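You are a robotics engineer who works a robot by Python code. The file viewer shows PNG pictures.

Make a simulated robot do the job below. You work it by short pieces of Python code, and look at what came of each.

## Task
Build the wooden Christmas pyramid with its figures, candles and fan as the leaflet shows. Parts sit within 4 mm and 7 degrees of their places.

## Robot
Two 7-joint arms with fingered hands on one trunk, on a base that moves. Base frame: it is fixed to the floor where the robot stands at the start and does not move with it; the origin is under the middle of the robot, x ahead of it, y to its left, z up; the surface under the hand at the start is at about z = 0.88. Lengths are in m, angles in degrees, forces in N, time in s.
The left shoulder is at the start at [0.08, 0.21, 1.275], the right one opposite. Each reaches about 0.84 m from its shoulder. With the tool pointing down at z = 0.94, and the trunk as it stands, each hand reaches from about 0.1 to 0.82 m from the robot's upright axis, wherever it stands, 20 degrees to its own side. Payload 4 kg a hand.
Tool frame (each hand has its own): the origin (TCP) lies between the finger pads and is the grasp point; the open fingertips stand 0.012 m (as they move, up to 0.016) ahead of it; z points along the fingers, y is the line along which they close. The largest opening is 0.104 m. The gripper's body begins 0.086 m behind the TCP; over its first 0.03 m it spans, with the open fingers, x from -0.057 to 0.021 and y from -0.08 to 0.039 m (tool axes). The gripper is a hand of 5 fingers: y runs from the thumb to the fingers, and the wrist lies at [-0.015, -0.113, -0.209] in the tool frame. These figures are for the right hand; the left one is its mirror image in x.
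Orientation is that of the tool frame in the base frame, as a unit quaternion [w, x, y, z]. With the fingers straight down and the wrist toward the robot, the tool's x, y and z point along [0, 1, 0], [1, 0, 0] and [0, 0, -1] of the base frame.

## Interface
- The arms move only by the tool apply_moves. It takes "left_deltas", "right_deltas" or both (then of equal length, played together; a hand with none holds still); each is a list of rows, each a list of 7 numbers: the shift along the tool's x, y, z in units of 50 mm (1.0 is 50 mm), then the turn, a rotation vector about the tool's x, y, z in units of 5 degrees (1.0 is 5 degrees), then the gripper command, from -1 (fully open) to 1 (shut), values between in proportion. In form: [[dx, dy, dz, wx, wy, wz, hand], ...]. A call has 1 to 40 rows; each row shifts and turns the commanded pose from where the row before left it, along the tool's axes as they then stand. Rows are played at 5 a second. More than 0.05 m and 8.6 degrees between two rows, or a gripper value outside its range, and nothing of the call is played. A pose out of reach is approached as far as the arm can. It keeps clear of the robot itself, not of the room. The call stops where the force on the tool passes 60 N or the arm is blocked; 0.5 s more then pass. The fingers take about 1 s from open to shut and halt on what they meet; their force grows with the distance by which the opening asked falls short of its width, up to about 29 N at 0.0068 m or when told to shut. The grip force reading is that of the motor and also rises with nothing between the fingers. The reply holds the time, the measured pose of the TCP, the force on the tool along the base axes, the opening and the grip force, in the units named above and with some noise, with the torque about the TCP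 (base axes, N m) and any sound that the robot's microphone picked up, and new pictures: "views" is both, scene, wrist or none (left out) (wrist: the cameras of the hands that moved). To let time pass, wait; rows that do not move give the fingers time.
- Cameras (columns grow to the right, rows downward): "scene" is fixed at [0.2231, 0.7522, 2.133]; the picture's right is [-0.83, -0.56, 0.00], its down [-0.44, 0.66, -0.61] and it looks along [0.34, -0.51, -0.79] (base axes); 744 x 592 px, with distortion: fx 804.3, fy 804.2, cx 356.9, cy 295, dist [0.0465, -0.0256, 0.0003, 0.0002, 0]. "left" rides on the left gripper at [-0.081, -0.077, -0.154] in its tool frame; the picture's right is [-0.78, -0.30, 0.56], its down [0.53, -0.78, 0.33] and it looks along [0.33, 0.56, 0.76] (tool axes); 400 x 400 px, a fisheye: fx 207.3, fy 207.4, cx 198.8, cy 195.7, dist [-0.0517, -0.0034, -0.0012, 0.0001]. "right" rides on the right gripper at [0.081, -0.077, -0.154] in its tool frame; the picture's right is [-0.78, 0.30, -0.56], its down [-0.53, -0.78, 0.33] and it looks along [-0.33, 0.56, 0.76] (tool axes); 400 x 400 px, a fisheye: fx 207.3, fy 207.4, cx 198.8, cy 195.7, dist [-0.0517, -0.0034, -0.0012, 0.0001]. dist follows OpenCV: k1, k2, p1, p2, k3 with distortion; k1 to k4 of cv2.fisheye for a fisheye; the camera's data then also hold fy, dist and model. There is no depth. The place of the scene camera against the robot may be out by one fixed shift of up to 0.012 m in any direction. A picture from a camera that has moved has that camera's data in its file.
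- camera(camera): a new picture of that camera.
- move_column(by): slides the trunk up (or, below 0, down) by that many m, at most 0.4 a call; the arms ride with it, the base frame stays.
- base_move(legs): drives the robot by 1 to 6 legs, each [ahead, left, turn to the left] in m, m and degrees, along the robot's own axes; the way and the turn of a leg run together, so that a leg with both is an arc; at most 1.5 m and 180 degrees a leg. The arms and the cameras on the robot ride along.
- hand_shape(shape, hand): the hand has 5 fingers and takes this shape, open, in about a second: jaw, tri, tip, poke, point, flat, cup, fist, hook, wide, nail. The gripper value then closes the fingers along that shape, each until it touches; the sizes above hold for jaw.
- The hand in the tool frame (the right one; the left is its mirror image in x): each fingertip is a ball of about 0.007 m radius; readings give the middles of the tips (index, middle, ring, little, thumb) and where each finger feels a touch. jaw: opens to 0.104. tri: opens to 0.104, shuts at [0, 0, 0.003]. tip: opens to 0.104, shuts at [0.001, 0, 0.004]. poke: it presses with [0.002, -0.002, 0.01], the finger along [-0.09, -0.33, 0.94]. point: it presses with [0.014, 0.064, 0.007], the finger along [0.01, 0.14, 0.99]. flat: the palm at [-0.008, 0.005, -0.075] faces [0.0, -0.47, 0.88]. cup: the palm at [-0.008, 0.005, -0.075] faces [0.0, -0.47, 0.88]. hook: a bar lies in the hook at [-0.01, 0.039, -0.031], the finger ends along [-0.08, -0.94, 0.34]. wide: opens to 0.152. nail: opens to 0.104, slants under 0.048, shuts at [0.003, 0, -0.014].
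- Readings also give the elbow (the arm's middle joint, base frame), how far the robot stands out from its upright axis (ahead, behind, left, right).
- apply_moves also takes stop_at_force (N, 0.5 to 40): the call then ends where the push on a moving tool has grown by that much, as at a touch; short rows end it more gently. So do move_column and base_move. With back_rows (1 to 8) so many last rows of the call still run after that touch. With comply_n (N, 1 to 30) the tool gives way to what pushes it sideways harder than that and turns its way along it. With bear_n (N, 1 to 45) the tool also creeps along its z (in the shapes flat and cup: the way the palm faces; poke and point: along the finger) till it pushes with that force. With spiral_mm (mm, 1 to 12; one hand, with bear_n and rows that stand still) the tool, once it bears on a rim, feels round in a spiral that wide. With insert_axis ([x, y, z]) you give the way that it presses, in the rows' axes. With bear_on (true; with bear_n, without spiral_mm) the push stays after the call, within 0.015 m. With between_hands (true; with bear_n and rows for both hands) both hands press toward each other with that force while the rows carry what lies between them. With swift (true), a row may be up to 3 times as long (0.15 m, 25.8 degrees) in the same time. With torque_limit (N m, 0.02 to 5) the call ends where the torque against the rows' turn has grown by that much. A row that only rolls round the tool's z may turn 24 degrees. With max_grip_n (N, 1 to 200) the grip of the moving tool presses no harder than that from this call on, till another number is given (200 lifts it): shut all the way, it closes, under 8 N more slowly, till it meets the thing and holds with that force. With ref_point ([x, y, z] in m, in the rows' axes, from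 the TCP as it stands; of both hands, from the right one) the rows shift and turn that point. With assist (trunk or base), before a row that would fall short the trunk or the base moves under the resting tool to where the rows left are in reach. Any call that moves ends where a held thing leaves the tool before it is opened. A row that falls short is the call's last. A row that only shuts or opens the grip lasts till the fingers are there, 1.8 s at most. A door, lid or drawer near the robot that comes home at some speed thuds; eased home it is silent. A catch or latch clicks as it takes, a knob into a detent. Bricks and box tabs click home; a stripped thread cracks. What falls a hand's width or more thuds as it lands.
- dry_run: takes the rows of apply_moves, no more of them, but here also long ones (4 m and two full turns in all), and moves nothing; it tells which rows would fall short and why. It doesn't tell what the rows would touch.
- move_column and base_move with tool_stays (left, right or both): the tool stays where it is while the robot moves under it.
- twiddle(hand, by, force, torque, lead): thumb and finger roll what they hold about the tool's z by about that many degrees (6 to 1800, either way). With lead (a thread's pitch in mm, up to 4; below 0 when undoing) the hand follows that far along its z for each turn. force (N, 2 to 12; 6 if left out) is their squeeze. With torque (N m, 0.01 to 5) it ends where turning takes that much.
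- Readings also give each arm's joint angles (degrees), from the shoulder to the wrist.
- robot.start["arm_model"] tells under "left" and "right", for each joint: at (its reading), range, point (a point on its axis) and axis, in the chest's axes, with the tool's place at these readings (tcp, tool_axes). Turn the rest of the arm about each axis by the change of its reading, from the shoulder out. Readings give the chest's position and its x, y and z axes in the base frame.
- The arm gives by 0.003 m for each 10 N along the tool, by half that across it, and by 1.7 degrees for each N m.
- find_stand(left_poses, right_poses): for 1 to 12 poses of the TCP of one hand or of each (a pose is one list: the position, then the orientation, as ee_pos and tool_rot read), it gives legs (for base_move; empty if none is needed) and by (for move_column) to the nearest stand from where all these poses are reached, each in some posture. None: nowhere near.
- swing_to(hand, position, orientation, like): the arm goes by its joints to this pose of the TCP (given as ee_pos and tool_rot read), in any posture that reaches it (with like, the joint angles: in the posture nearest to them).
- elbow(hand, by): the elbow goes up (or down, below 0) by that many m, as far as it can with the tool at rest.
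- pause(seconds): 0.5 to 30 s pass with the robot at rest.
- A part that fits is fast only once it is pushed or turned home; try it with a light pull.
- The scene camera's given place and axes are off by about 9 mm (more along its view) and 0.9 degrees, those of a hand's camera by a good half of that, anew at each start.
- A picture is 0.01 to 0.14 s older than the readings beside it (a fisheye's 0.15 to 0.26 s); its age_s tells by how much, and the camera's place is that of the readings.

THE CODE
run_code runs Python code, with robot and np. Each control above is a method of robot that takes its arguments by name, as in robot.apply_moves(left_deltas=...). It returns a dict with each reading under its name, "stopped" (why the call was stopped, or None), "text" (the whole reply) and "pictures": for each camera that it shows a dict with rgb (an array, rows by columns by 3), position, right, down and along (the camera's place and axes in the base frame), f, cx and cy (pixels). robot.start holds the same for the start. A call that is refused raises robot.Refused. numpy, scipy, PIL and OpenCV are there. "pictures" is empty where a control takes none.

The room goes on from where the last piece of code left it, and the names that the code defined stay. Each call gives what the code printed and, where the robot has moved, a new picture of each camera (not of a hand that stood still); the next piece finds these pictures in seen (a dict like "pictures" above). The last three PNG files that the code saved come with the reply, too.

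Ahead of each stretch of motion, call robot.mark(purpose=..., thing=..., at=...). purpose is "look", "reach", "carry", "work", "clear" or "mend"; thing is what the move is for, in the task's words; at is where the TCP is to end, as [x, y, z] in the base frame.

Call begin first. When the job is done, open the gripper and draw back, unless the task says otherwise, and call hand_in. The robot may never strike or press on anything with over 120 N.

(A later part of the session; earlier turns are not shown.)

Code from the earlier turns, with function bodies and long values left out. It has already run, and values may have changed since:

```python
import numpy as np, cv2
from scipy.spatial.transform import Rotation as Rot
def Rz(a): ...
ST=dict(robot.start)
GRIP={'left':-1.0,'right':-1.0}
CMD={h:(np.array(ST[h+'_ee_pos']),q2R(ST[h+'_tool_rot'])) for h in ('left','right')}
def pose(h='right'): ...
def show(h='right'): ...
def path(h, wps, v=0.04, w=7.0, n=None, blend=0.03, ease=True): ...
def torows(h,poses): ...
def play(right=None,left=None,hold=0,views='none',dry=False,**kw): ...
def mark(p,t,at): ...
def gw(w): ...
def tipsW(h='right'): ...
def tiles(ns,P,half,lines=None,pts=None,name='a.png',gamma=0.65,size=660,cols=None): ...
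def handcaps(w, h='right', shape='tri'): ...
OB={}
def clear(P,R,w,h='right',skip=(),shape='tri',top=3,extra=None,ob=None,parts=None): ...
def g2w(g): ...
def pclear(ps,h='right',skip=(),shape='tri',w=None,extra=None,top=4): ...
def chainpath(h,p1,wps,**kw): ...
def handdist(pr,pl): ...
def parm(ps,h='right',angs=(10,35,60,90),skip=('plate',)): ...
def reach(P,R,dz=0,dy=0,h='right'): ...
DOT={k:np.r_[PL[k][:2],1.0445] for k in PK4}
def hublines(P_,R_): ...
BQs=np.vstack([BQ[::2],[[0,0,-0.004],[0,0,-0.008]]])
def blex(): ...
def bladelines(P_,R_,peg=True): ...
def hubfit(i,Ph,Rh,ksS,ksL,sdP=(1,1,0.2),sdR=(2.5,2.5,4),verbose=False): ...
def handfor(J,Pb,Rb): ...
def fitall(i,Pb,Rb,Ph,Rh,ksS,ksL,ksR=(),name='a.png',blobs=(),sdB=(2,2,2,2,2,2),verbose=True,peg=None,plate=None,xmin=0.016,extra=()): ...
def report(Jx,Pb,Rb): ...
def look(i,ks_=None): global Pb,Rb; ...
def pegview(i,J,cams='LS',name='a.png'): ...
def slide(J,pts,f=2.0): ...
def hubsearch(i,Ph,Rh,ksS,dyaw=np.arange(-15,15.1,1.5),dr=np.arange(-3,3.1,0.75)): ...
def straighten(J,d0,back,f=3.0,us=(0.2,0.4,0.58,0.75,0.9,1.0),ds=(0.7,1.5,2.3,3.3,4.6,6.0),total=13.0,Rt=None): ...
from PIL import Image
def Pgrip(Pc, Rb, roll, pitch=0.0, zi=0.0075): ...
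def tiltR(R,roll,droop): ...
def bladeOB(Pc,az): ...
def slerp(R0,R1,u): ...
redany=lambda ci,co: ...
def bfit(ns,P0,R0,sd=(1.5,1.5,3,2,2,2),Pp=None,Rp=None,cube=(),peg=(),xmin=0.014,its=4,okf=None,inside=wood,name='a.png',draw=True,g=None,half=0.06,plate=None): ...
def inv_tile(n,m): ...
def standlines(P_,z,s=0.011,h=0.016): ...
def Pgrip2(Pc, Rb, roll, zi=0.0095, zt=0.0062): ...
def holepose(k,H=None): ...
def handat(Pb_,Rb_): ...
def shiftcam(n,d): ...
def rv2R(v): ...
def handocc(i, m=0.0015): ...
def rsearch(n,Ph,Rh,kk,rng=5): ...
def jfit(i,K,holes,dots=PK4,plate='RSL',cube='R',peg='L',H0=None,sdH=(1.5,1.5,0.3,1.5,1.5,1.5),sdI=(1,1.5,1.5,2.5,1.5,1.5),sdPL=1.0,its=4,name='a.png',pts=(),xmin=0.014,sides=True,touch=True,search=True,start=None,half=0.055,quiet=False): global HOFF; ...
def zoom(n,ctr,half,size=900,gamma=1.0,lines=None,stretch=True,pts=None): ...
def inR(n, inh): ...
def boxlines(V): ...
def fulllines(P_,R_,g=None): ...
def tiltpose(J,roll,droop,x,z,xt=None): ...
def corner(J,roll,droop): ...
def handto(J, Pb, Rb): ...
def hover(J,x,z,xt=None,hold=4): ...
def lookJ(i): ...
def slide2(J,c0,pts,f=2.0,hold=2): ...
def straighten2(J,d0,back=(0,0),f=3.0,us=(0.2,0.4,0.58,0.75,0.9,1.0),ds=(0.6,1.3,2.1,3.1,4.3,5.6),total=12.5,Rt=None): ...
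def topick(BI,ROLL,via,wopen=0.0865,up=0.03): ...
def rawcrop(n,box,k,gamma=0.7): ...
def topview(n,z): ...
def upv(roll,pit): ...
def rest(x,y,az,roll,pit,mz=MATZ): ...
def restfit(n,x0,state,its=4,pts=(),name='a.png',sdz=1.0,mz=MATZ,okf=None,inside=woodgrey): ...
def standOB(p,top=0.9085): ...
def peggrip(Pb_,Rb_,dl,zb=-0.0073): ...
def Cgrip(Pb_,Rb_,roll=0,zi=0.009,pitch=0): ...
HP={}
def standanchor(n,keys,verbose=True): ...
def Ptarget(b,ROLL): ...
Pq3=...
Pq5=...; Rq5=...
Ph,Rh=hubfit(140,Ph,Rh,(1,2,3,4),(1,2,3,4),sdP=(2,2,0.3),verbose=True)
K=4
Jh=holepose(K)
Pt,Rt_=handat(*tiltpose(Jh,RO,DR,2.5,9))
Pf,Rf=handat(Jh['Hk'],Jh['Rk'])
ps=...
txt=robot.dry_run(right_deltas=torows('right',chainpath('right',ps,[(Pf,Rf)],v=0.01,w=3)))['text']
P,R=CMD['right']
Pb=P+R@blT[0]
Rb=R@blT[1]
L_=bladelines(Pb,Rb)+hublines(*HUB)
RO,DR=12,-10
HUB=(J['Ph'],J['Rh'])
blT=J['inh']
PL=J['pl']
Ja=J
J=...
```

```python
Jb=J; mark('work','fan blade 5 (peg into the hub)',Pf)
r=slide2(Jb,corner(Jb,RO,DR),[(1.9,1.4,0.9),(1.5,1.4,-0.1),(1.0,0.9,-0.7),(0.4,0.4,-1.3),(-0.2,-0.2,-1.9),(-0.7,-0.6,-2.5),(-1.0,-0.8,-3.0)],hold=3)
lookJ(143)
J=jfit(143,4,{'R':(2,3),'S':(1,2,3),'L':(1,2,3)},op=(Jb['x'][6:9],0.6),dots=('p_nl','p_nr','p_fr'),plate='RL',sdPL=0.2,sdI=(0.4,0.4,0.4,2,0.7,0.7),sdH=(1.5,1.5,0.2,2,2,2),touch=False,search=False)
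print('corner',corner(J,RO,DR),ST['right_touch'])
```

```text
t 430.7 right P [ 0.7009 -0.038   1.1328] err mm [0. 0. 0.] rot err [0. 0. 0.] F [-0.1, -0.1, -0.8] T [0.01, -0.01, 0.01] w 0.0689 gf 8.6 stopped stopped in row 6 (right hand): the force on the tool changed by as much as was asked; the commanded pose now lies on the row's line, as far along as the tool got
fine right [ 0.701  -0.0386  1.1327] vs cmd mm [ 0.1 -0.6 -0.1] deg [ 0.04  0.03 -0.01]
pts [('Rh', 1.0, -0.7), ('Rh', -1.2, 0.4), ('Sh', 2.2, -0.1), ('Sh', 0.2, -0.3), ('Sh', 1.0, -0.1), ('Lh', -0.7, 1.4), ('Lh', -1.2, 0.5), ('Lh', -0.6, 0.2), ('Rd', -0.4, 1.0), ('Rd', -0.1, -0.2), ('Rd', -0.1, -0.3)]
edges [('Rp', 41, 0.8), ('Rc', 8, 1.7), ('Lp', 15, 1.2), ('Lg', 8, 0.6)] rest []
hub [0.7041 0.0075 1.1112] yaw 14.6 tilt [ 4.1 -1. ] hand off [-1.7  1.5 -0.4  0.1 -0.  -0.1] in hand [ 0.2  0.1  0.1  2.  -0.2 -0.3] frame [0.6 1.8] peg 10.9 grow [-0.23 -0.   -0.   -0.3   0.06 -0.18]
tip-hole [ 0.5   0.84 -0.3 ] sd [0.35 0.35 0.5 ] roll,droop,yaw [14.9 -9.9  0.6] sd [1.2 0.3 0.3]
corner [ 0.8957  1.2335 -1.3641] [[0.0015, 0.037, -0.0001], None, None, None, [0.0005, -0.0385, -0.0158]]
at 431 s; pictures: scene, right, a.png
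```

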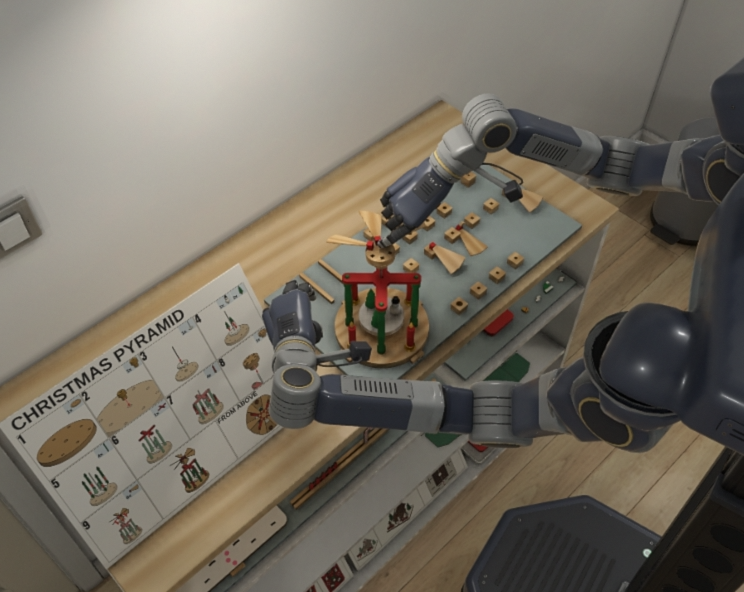

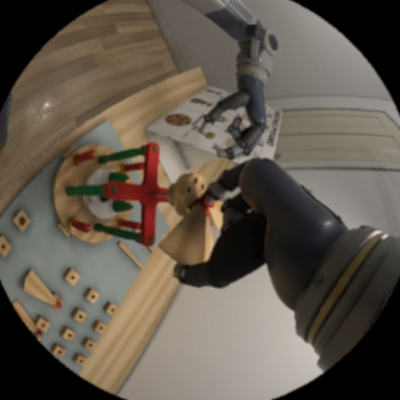

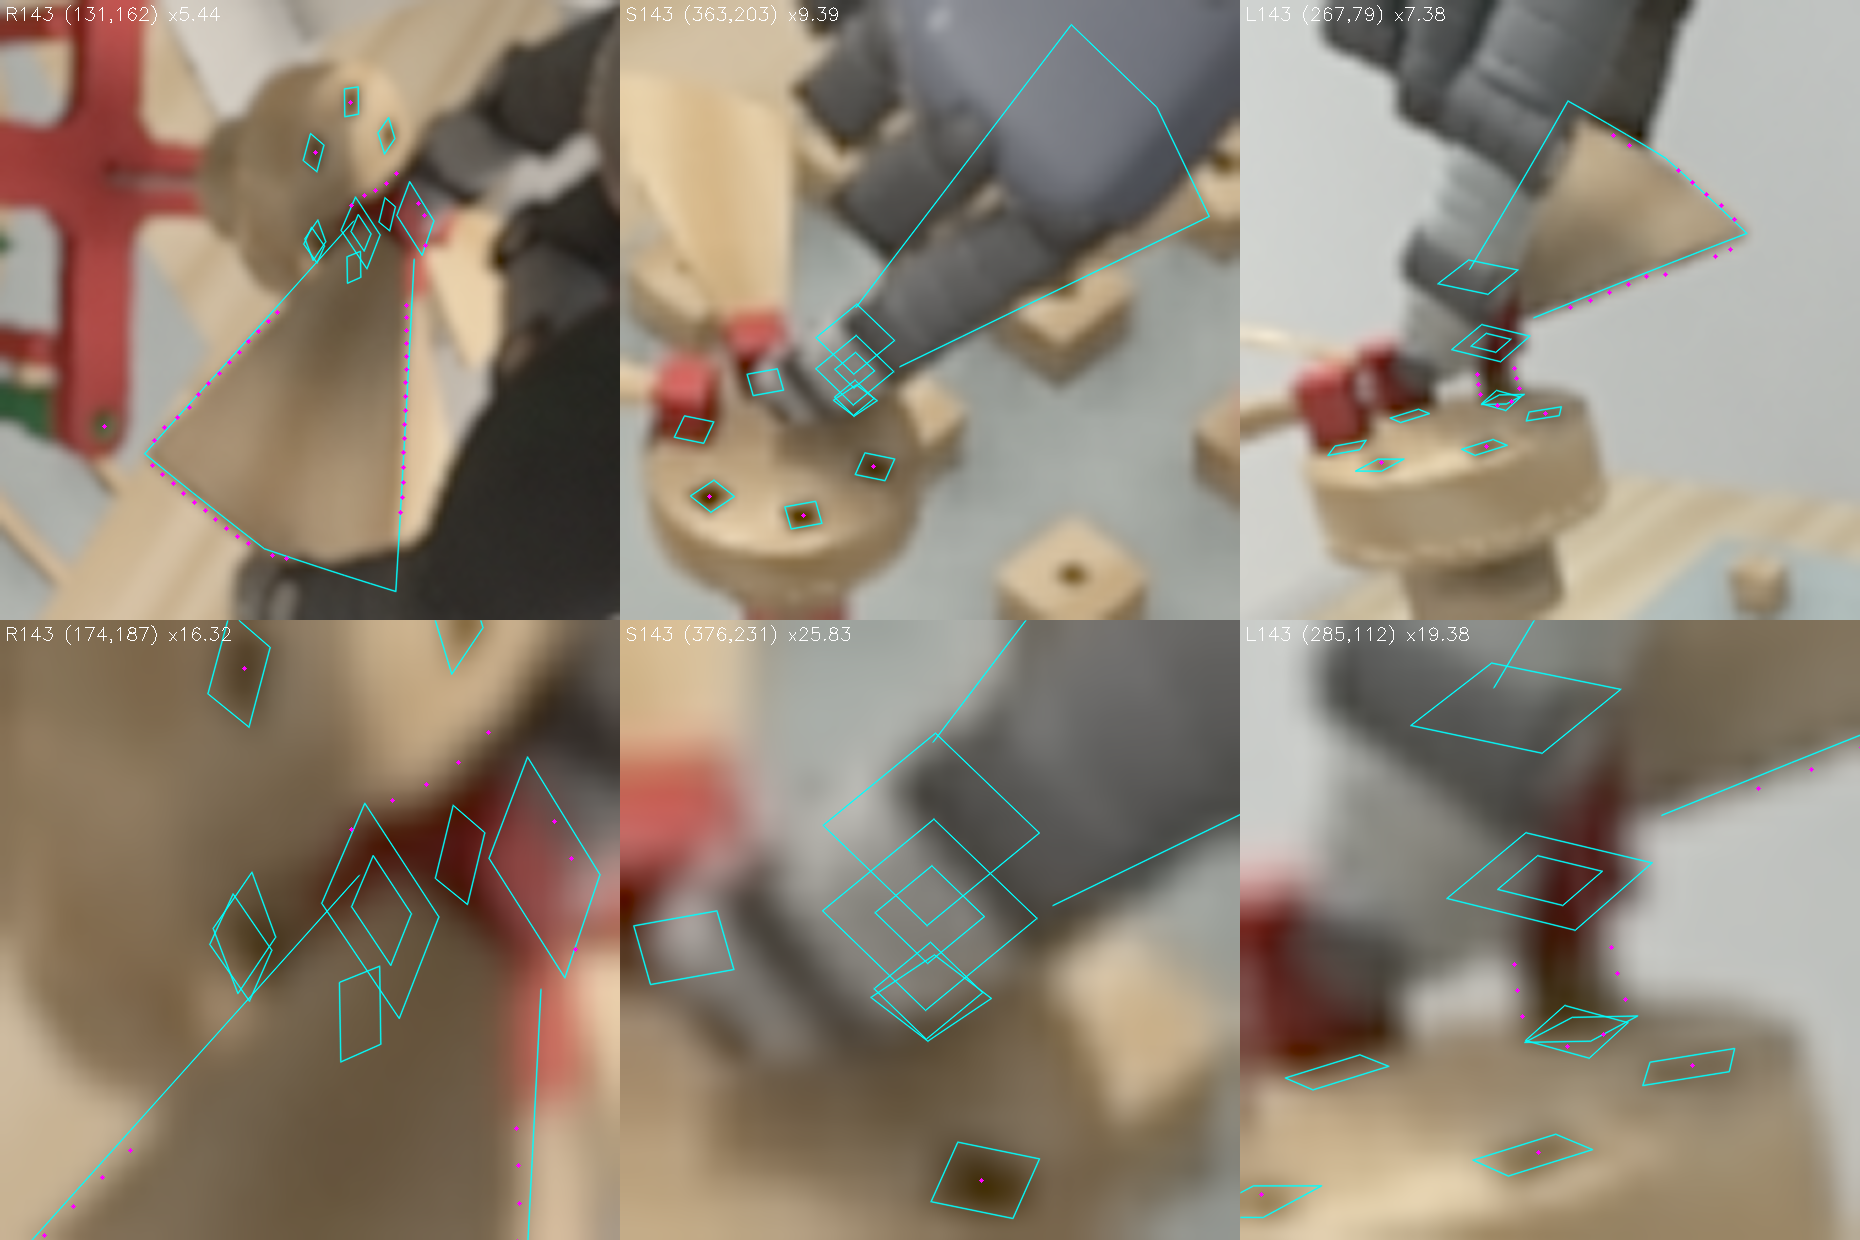

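```python
Jc=J; blT=J['inh']
r=slide2(Jc,corner(Jc,RO,DR),[(0.4,0.4,-1.1),(-0.1,-0.4,-1.2),(-0.6,-1.0,-1.5),(-0.9,-1.3,-2.2),(-0.9,-1.3,-3.0)],hold=3)
lookJ(144)
J=jfit(144,4,{'R':(2,3),'S':(1,2,3),'L':(1,2,3)},H0=(Jc['Ph'],Jc['Rh']),op=(Jc['x'][6:9],0.6),dots=('p_nl','p_nr','p_fr'),plate='RL',peg='',sdPL=0.2,sdI=(0.4,0.4,0.4,2,0.7,0.7),sdH=(1.5,1.5,0.2,2,2,2),touch=False,search=False)
print('corner',corner(J,RO,DR),ST['right_touch'])
```

```text
t 432.4 right P [ 0.6993 -0.0369  1.1314] err mm [ 0.4 -0.7  0.2] rot err [0.07 0.1  0.04] F [0.5, -0.7, -0.3] T [-0.02, 0.01, -0.01] w 0.0688 gf 8.5 stopped None
fine right [ 0.6993 -0.0363  1.1314] vs cmd mm [ 0.3 -0.1  0.2] deg [0.05 0.07 0.03]
pts [('Rh', 2.4, -0.6), ('Rh', -0.5, -0.0), ('Sh', 1.1, 0.0), ('Sh', 0.6, -1.1), ('Sh', 0.2, -0.9), ('Lh', -0.8, 0.8), ('Lh', -2.8, 3.4), ('Lh', 2.8, -0.4), ('Rd', -1.0, 1.7), ('Rd', 0.2, -0.8), ('Rd', -0.0, 0.1)]
edges [('Rp', 42, 0.8), ('Rc', 8, 1.6), ('Lp', 17, 1.4)] rest []
hub [0.7027 0.0107 1.1111] yaw 14.2 tilt [ 3.6 -0.2] hand off [-1.8  2.2  0.2  0.1 -0.  -0.2] in hand [ 0.1  0.  -0.   0.1 -0.2 -0.2] frame [0.1 2.5] peg 11.0 grow [-0.21 -0.   -0.19 -0.22  0.17  0.  ]
tip-hole [ 0.9   0.66 -1.33] sd [0.43 0.49 0.63] roll,droop,yaw [14.3 -9.3  0.6] sd [1.1 0.3 0.3]
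corner [ 1.2866  1.0371 -2.344 ] [[0.0008, 0.038, -0.0003], None, None, None, [0.0004, -0.0377, -0.0164]]
at 432 s; pictures: scene, right, a.png
```

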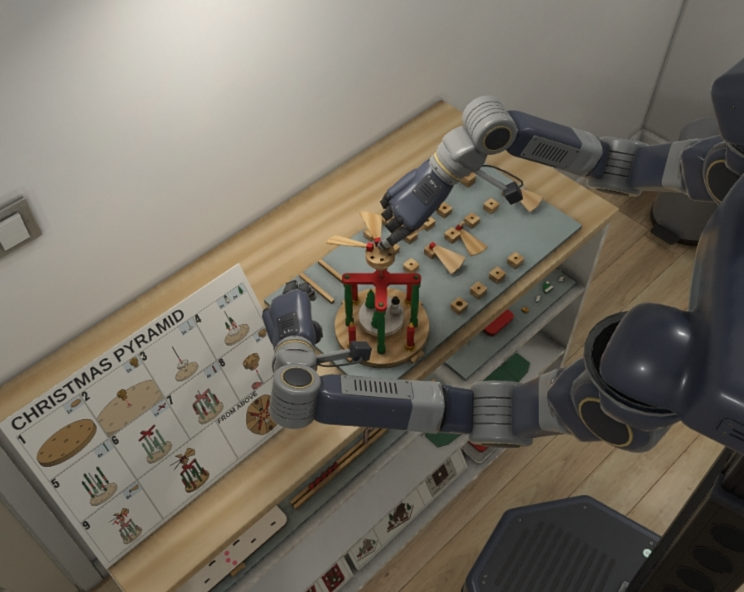

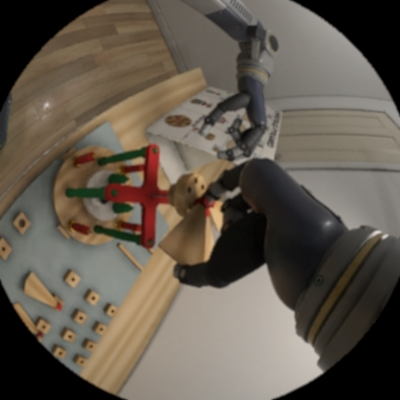

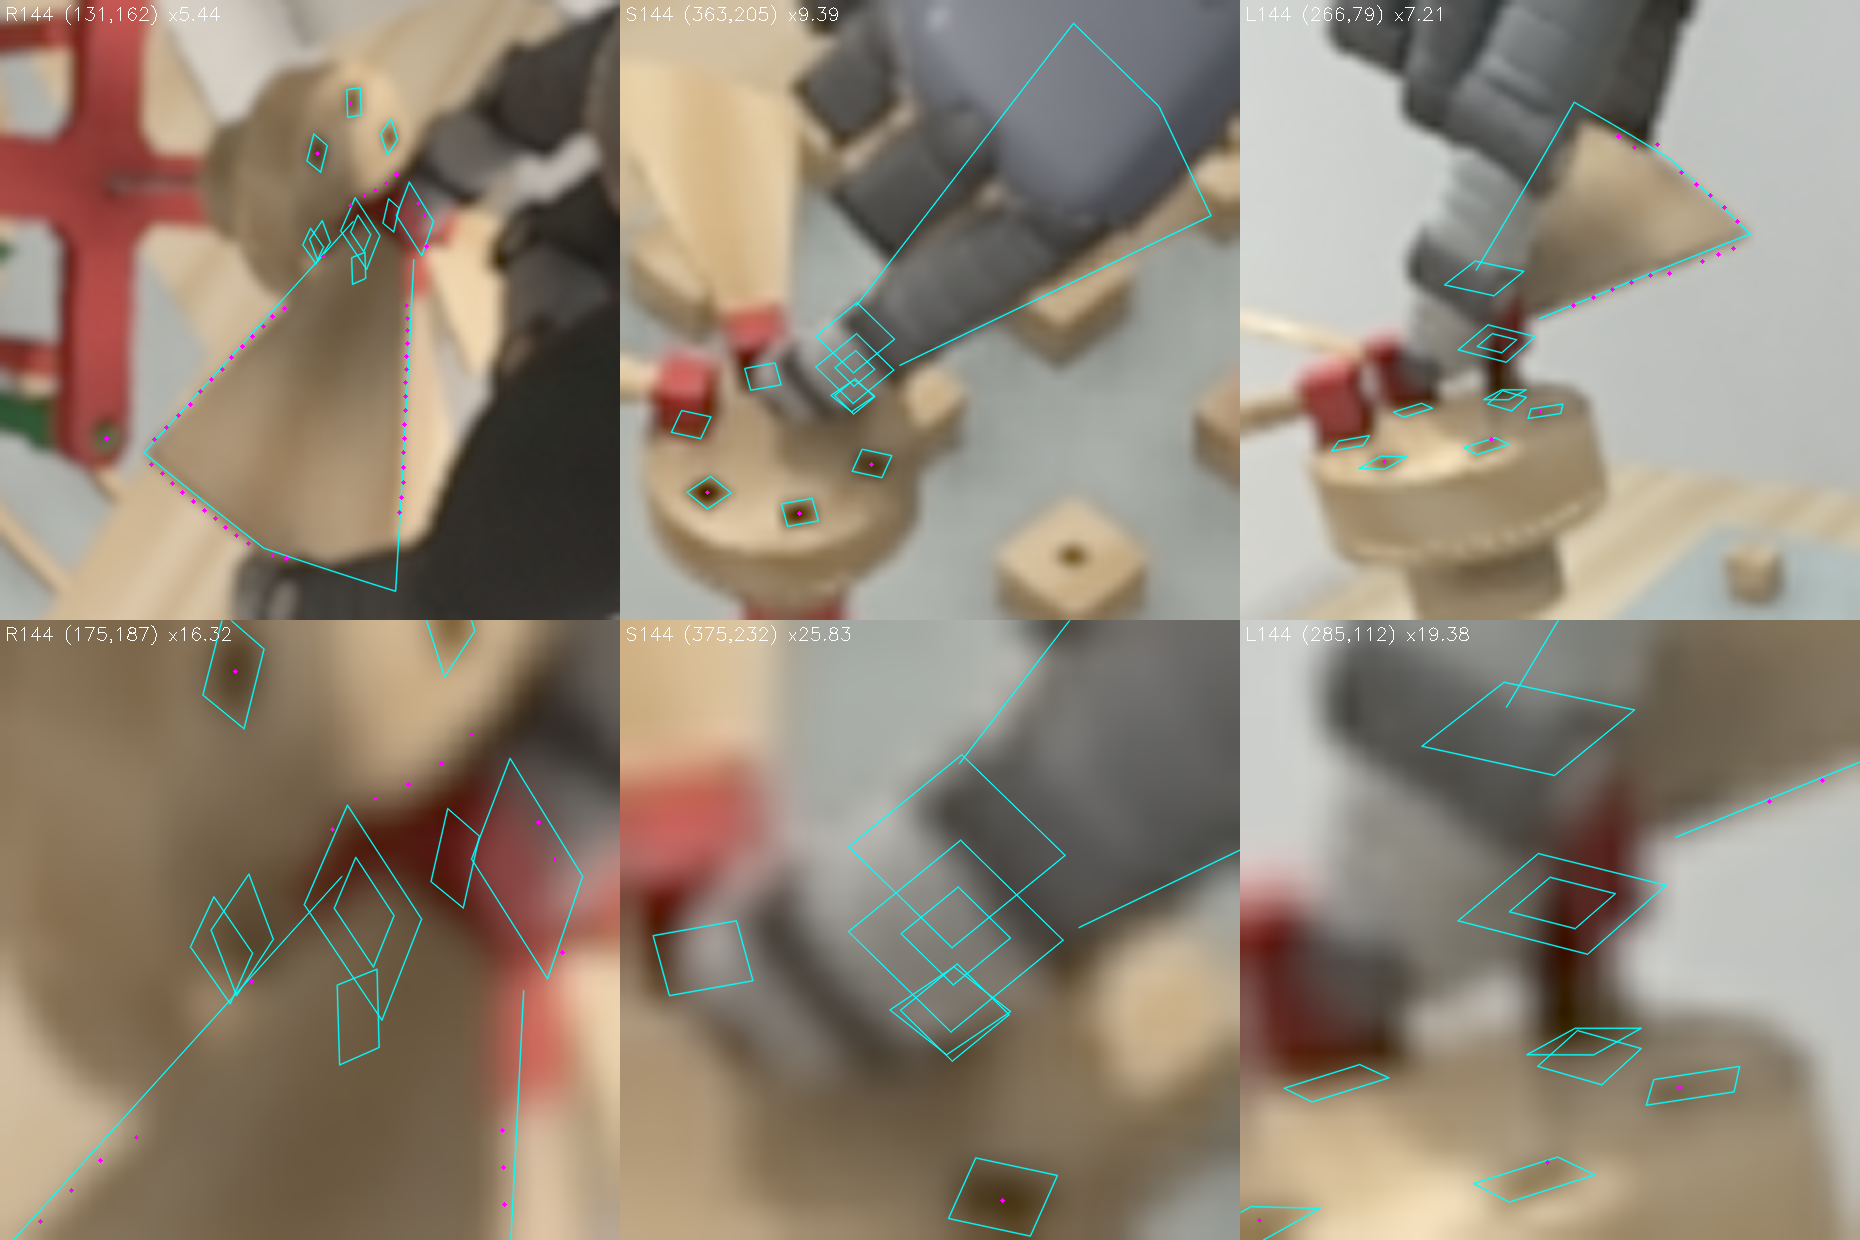

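```python
def straighten2(J,d0,back=(0,0),f=3.0,us=(0.15,0.32,0.5,0.67,0.82,0.93,1.0),ds=(0.5,1.1,1.8,2.6,3.5,4.6,5.8),total=12.3,Rt=None):
    P,R=CMD['right']; o=J['x'][6:9]*1e-3; piv=J['Pb']-o+J['Rb'][:,2]*(-J['pl']+d0*1e-3*0.7); rv=Rot.from_matrix((J['Rk'] if Rt is None else Rt)@J['Rb'].T).as_rotvec(); ps=[]; back=np.array([back[0],back[1],0.]); ax=J['Rk'][:,2]
    for u,d in zip(us,ds):
        dR=Rot.from_rotvec(rv*u).as_matrix(); ps.append((piv+dR@(P-piv)+back*u**2-ax*d*1e-3,dR@R,1.0))
    n=int(np.ceil((total-d0-ds[-1])/1.2)); Pl,Rl,_=ps[-1]
    ps+=[(Pl-ax*(total-d0-ds[-1])*1e-3*(i+1)/n,Rl,1.0) for i in range(n)]
    q=R.T@(piv-P); r=play(right=ps,stop_at_force=f,hold=1); show('right'); P2,R2=pose('right'); print('rows',len(ps),'pivot sank',round((piv[2]-(P2+R2@q)[2])*1000,1),ST['right_touch']); return r
Jd=J; blT=J['inh']
r=straighten2(Jd,1.3,back=(0.0005,-0.0022),Rt=Rz(2.0)@Jd['Rk'])
lookJ(145)
J=jfit(145,4,{'R':(3,),'S':(1,2,3),'L':(1,2,3)},H0=(Jd['Ph']+[0,-0.002,0],Rz(1)@Jd['Rh']),op=(Jd['x'][6:9],0.6),dots=('p_nl','p_nr','p_fr'),plate='RL',peg='',cube='',sdPL=0.2,sdI=(0.5,0.5,0.8,3,1,1),sdH=(1.5,1.5,0.2,2,2,2),touch=False,search=False)
```

```text
t 435.4 right P [ 0.7041 -0.0411  1.1171] err mm [0. 0. 0.] rot err [0. 0. 0.] F [0.2, 0.3, 1.6] T [0.08, -0.01, 0.01] w 0.0688 gf 8.9 stopped stopped in row 12 (right hand): the force on the tool changed by as much as was asked; the commanded pose now lies on the row's line, as far along as the tool got
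rows 12 pivot sank 7.6 [[0.0019, 0.0396, 0.0011], None, None, None, [0.0009, -0.0371, -0.0155]]
fine right [ 0.7039 -0.0419  1.1178] vs cmd mm [-0.2 -0.8  0.7] deg [ 0.01  0.01 -0.02]
pts [('Rh', 1.1, 0.0), ('Sh', 1.4, 0.2), ('Sh', 1.0, -1.7), ('Sh', 1.3, 1.0), ('Lh', -0.8, 2.7), ('Lh', -1.7, -0.1), ('Lh', 2.2, 0.5), ('Rd', -0.2, 0.0), ('Rd', -0.5, -0.8), ('Rd', 0.6, 1.6)]
edges [('Rp', 44, 1.1), ('Lp', 18, 1.1)] rest []
hub [0.7038 0.0074 1.1112] yaw 14.5 tilt [ 3.8 -0.1] hand off [-2.3  2.1 -0.4  0.  -0.  -0.6] in hand [-0.2  0.5  1.4 -2.7  1.3 -0.5] frame [0.6 3. ] peg 11.0 grow [-0.06 -0.    0.23 -0.19  0.    0.  ]
tip-hole [-1.05  0.07 -7.63] sd [0.48 0.61 0.74] roll,droop,yaw [-1.9  1.4  0.8] sd [1.1 0.6 0.4]
at 435 s; pictures: scene, right, a.png
```

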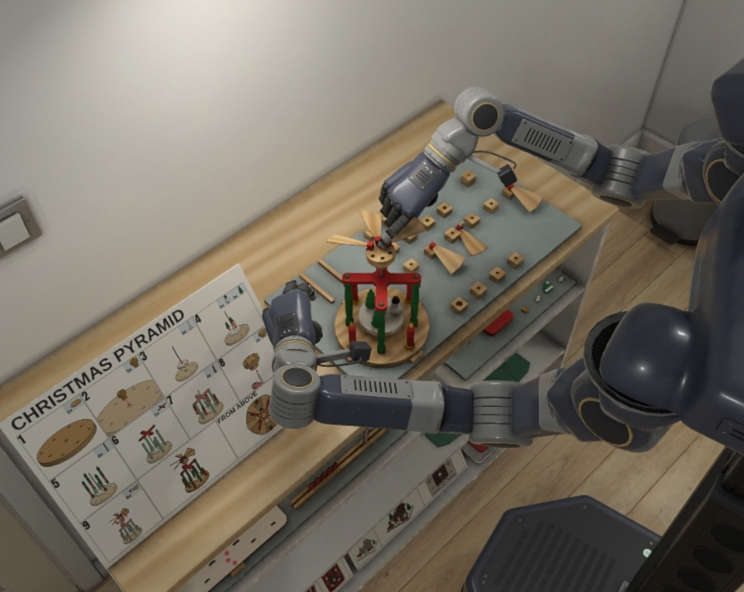

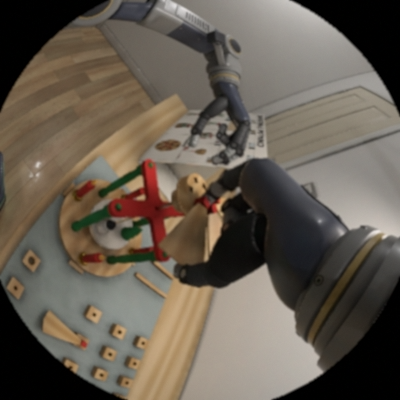

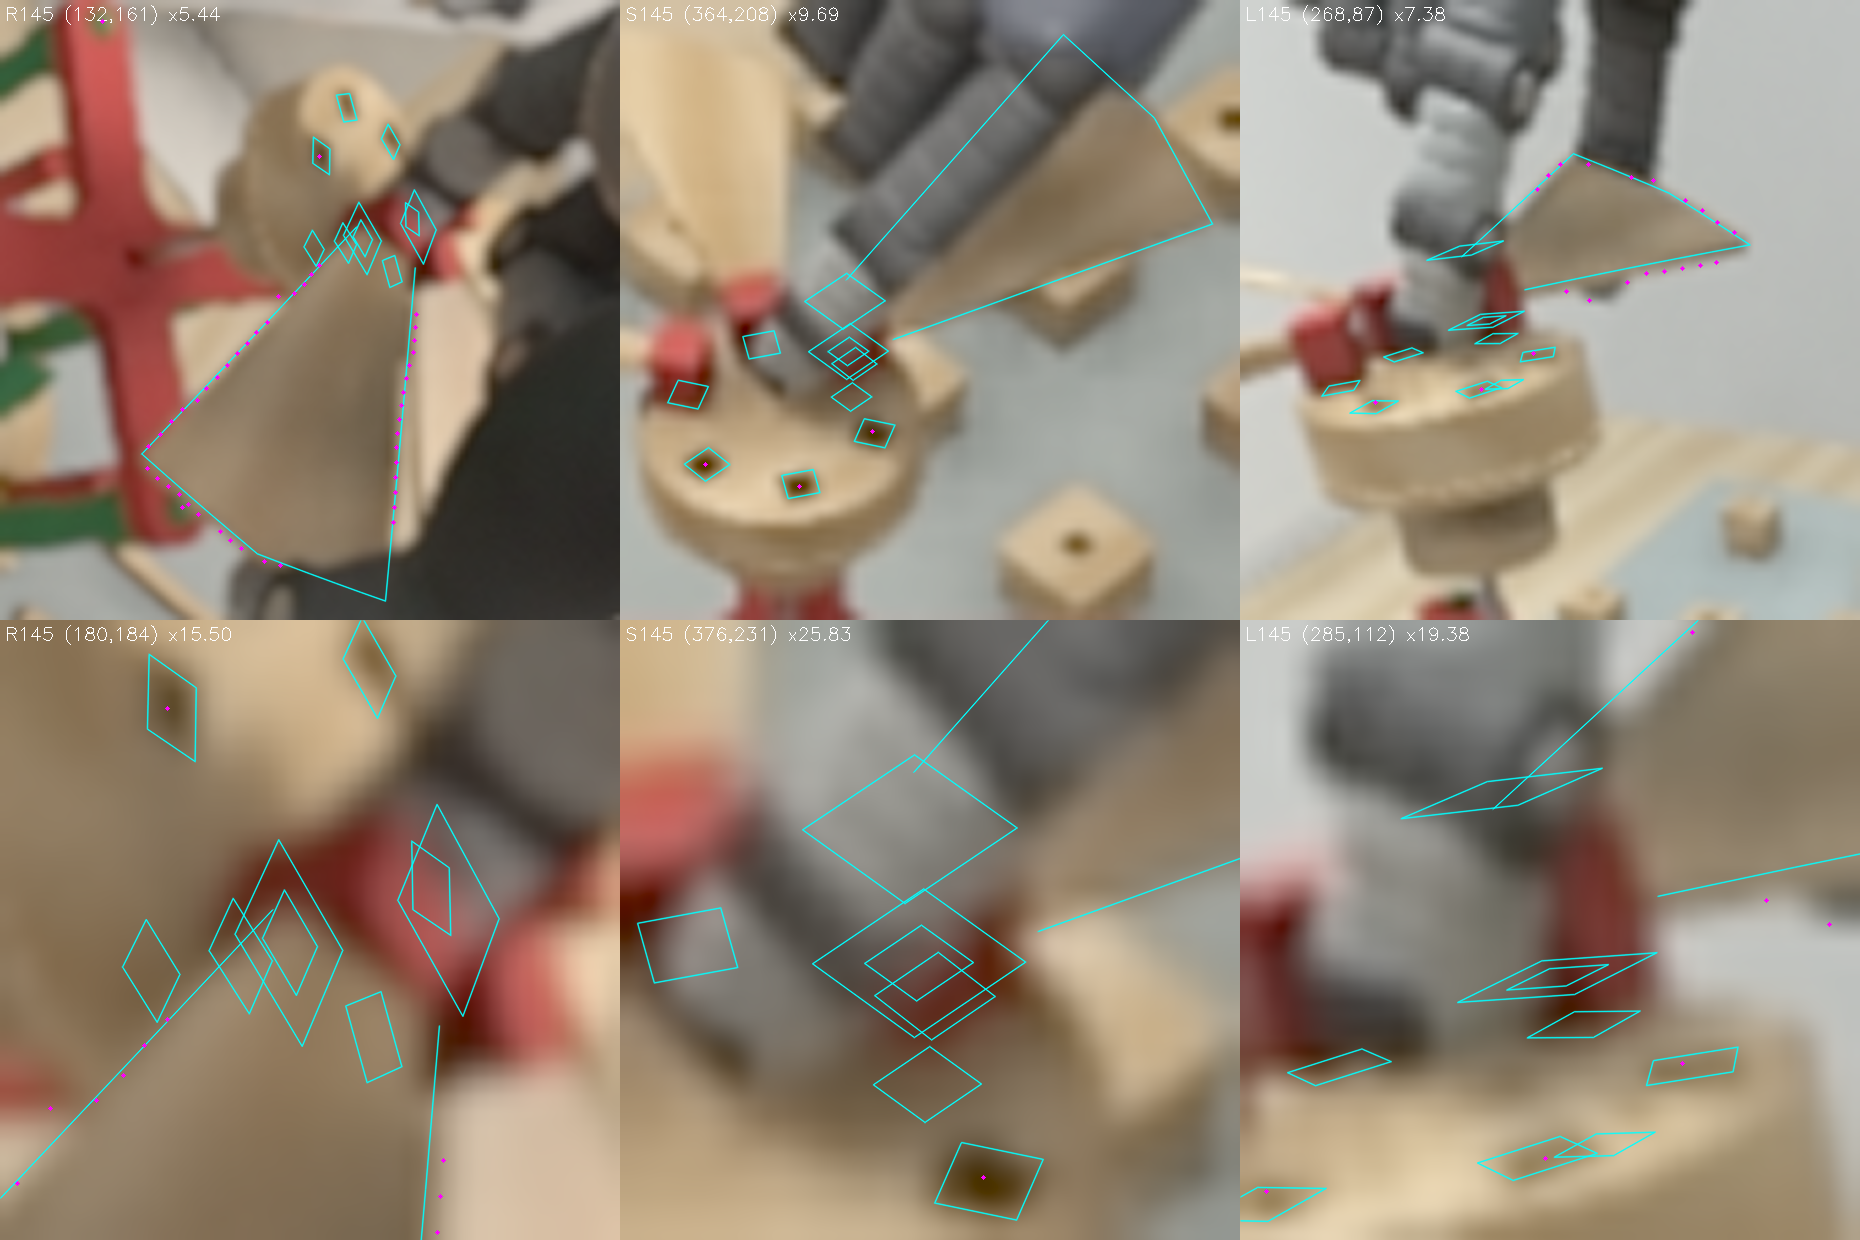

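```python
HUB=(J['Ph'],J['Rh']); OB['fan257']=bladeOB(holepose(4)['Hk']+[0,0,0.002],254.5)
# blade 4 on the mat, anchored to the stands
standanchor('R139',('b1','c1','c2','c3','n4','n3'))
tz=lambda x,y:np.array([x,y],float)
Pm2,Rm2=restfit('R139',[702.4,-292.5,157],(150,5.5),pts=(),mz=0.8905,name='a.png'); print(Pm2,Pm2-Rm2[:,2]*PL)
for dl in (5,10,15,20):
    P_,R_=peggrip(Pm2,Rm2,-dl); print(dl,P_,clear(P_,R_,0.019,shape='tip',top=4))
def unhook(w0,w1=0.089,idx=0.004):
    P,R=CMD['right']; ax=HUB[1][:,2]; s_=(w1-w0)/2-idx; y=R[:,1]
    return [(P,R,gw(w0+2*idx)),(P+ax*0.0003,R,gw(w0+2*idx)),(P-y*s_*0.4+ax*0.0006,R,gw(w0+2*idx+s_)),(P-y*s_+ax*0.001,R,gw(w1))]+[(P-y*s_+ax*z,R,gw(w1)) for z in (0.002,0.006,0.014,0.026)]
psU=unhook(0.069)
Pb5,Rb5=holepose(4)['Hk']+[0,0,0.001],holepose(4)['Rk']; Q=BQs@Rb5.T+Pb5
for p,r_,g in psU:
    S,rr,N=handcaps(g2w(g),'right','tip'); W=S@r_.T+p+J['x'][6:9]*1e-3; m=N=='thumb'; print(round(g2w(g),3),((np.linalg.norm(W[m][:,None]-Q[None],axis=2).min(1)-rr[m]).min()*1e3).round(1),end='; ')
```

```text
R139 ['c2', 'c3', 'n4'] cam off [ 0.8  3.3 -0.1  0.  -0.  -0. ] res [[-0.1, -0.1], [0.2, 0.1], [-0.1, -0.0]]
rest [ 703.8 -292.4  156.3   -1.9    0.    -0.1] sd [0.3 0.3 0.3 0.7 1.  0.5] [(44, np.float64(0.29)), (9, np.float64(0.54))] []
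[ 0.7038 -0.2924  0.9018] [ 0.7007 -0.297   0.9113]
5 [ 0.7006 -0.2974  0.9108] [(7.4, 'blade3', 'thumb'), (8.4, 'table', 'thumb'), (9.1, 'blade4', 'ring'), (9.4, 'blade5', 'little')]
10 [ 0.7005 -0.2976  0.9106] [(5.1, 'blade5', 'little'), (5.4, 'blade4', 'ring'), (7.4, 'blade3', 'thumb'), (8.3, 'table', 'thumb')]
15 [ 0.7005 -0.2978  0.9104] [(0.5, 'blade5', 'little'), (1.8, 'blade4', 'ring'), (7.4, 'blade3', 'thumb'), (8.3, 'table', 'thumb')]
20 [ 0.7004 -0.298   0.9101] [(-4.2, 'blade5', 'little'), (-1.4, 'blade4', 'ring'), (6.4, 'table', 'little'), (7.5, 'blade3', 'thumb')]
0.077 2.2; 0.077 2.3; 0.083 6.7; 0.089 12.3; 0.089 12.2; 0.089 11.5; 0.089 10.1; 0.089 10.6;
at 435 s; pictures: a.png
```

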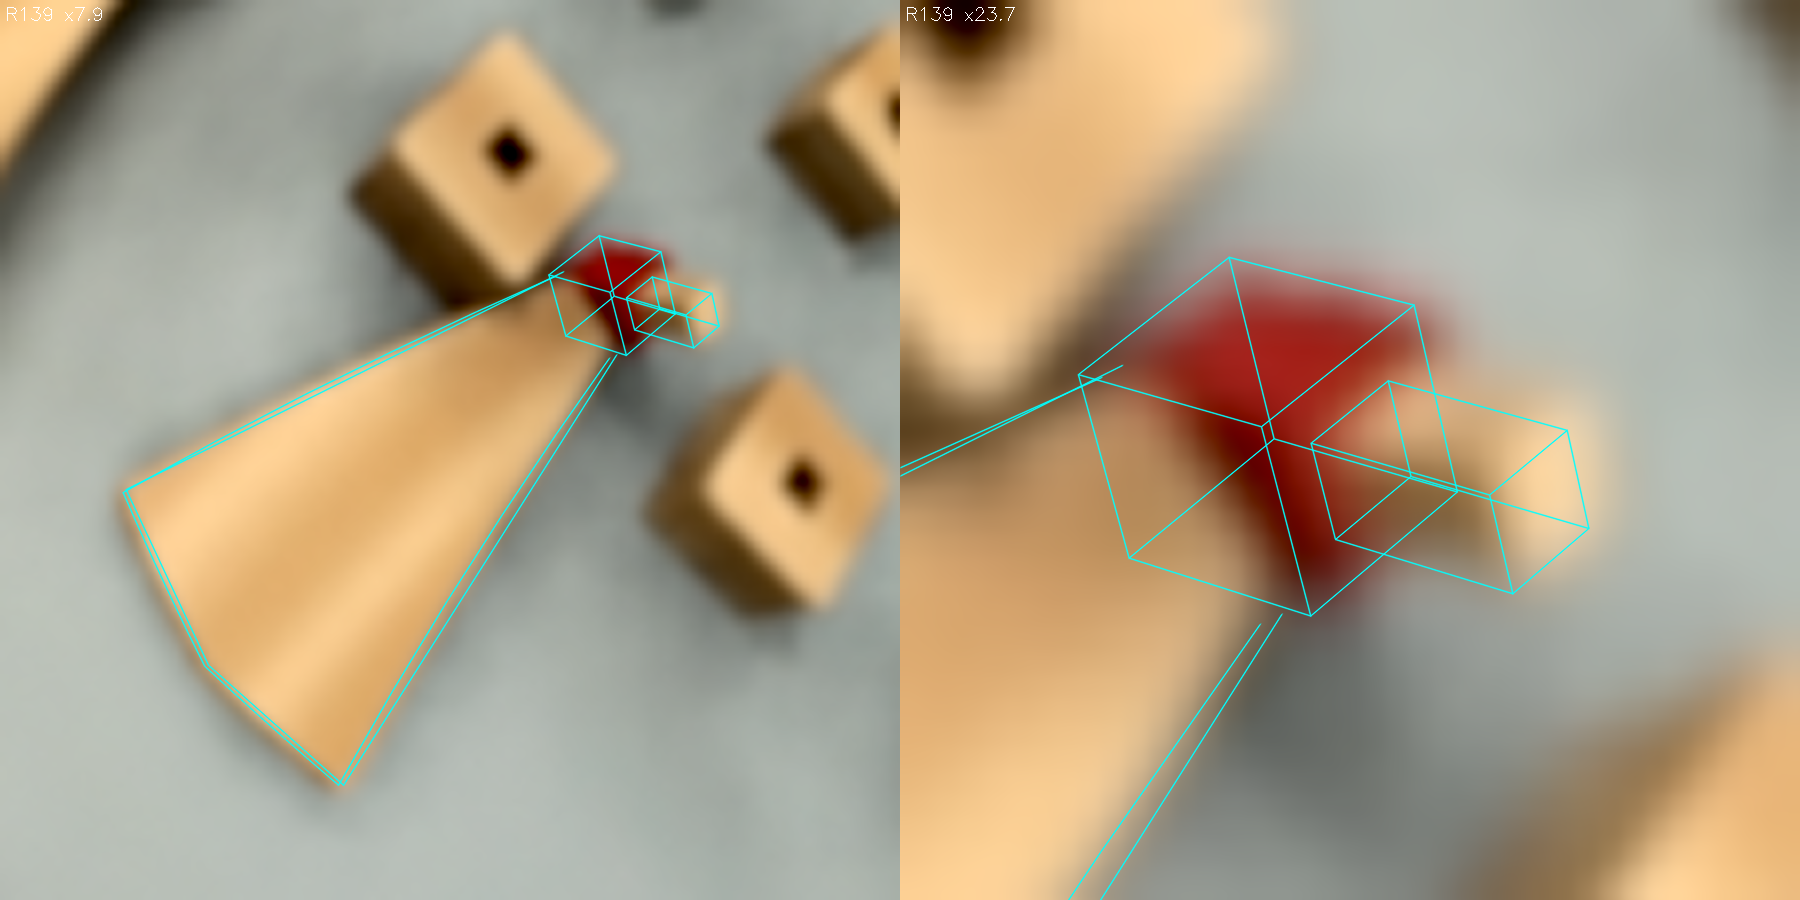

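```python
Pm,Rm=Pm2+[0.0002,-0.0002,0.0012],Rm2; DL=8; Pk,Rk_=peggrip(Pm,Rm,-DL); Pp_=Pk-Rk_[:,2]*0.022-[0,0.001,0]; g=gw(0.019)
P,R=psU[-1][:2]
ps=chainpath('right',psU,[(P+[0,-0.01,0.018],slerp(R,Rk_,0.03),gw(0.085)),(np.array([0.685,-0.19,1.13]),slerp(R,Rk_,0.45),gw(0.05)),(Pp_+[-0.005,-0.012,0.06],slerp(R,Rk_,0.92),g),(Pp_,Rk_,g)],v=0.036,w=7.5,blend=0.03)
n1=len(psU); old=CMD['right'],GRIP['right']; CMD['right']=psU[-1][:2]; GRIP['right']=psU[-1][2]
print(len(ps),pclear(ps[n1:],'right',shape='tip',top=7),parm(ps,'right'),min(handdist(ps,[CMD['left']]))); CMD['right'],GRIP['right']=old
txt=robot.dry_run(right_deltas=torows('right',ps))['text']; print(txt); assert 'every row' in txt
mark('clear','fan blade 5',psU[-1][0]); r=play(right=psU); show('right')
mark('mend','fan blade 4 (fallen on the mat)',Pk); r=play(right=ps[n1:],hold=3); show('right'); print(ST['right_fingertips'],ST['right_joint angles'])
lookJ(146)
Ph,Rh=hubsearch(146,*HUB,(1,2,3),dr=np.arange(-4,4.1,1),dyaw=np.arange(-6,6.1,1.5)); Ph,Rh=hubfit(146,Ph,Rh,(1,2,3),(1,2,3),sdP=(2,2,0.3),verbose=True); HUB=(Ph,Rh)
L_=sum([bladelines(holepose(k)['Hk'],holepose(k)['Rk'],peg=False) for k in (0,4,5)],[])
Image.fromarray(np.hstack([zoom('L146',Ph+[0.0,0,0.003],0.045,lines=L_),zoom('S146',Ph+[0.02,-0.025,0.003],0.085,lines=L_)])).save('b.png')
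Image.fromarray(np.hstack([zoom('R146',Pm+Rm@[0.02,0,0],0.07,lines=fulllines(Pm,Rm),pts=np.vstack([tipsW('right')[[0,4]]]+list(HP.values())),gamma=0.8),zoom('R146',Pm,0.025,gamma=0.8)])).save('a.png')
```

```text
26 [(10.6, 'fan257', 'thumb', 0), (11.1, 'blade4', 'thumb', 17), (19.5, 'fan317', 'index', 0), (20.0, 'blade5', 'little', 17), (21.1, 'fan17', 'index', 0), (26.4, 'blade3', 'thumb', 17), (26.8, 'table', 'thumb', 17)] (113, 'table', 10, 25) 135
every row is in reach
right fingertips at the last pose, as now bent (base frame): [[0.732, -0.325, 0.929], [0.67, -0.348, 0.97], [0.661, -0.362, 0.964], [0.655, -0.374, 0.961], [0.659, -0.294, 0.923]]
t 438.0 right P [ 0.7051 -0.0485  1.1409] err mm [-0.3 -0.6 -1.9] rot err [-0.13 -0.01 -0.  ] F [0.7, 0.4, 0.4] T [-0.02, 0.06, 0.04] w 0.0905 gf 0.1 stopped None
t 442.3 right P [ 0.6915 -0.3113  0.9286] err mm [-2.3 -0.8 -0.6] rot err [-0.03  0.33 -0.  ] F [-0.3, 0.4, -0.2] T [0.01, -0.04, -0.02] w 0.0184 gf 0.0 stopped None
[[-0.0004, 0.0165, 0.0045], [-0.0089, -0.0036, -0.0477], [-0.0251, -0.0065, -0.055], [-0.0367, -0.0085, -0.0606], [-0.0002, -0.0174, 0.0032]] [58.0, 10.6, -30.2, 80.2, 49.1, -51.7, -9.3]
fine right [ 0.6917 -0.3119  0.9285] vs cmd mm [-2.2 -1.4 -0.7] deg [-0.02  0.3  -0.  ]
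feat [0.7045 0.0069 1.1112] shift [-0.27 -0.42  0.01] yaw 13.8 tilt [2.43 1.52] ext [] sd [0.17 0.3  0.25 1.31 0.79 0.54] res [ 1.  -0.1  0.1 -0.2 -0.7  0.  -0.2  1.3 -1.3 -1.2  1.4  0.3  0.4  0.4 -1.6 -1.8 -2.  -2.1  0.4  0.7  0.5  0.6]
at 442 s; pictures: scene, right, b.png, a.png
```

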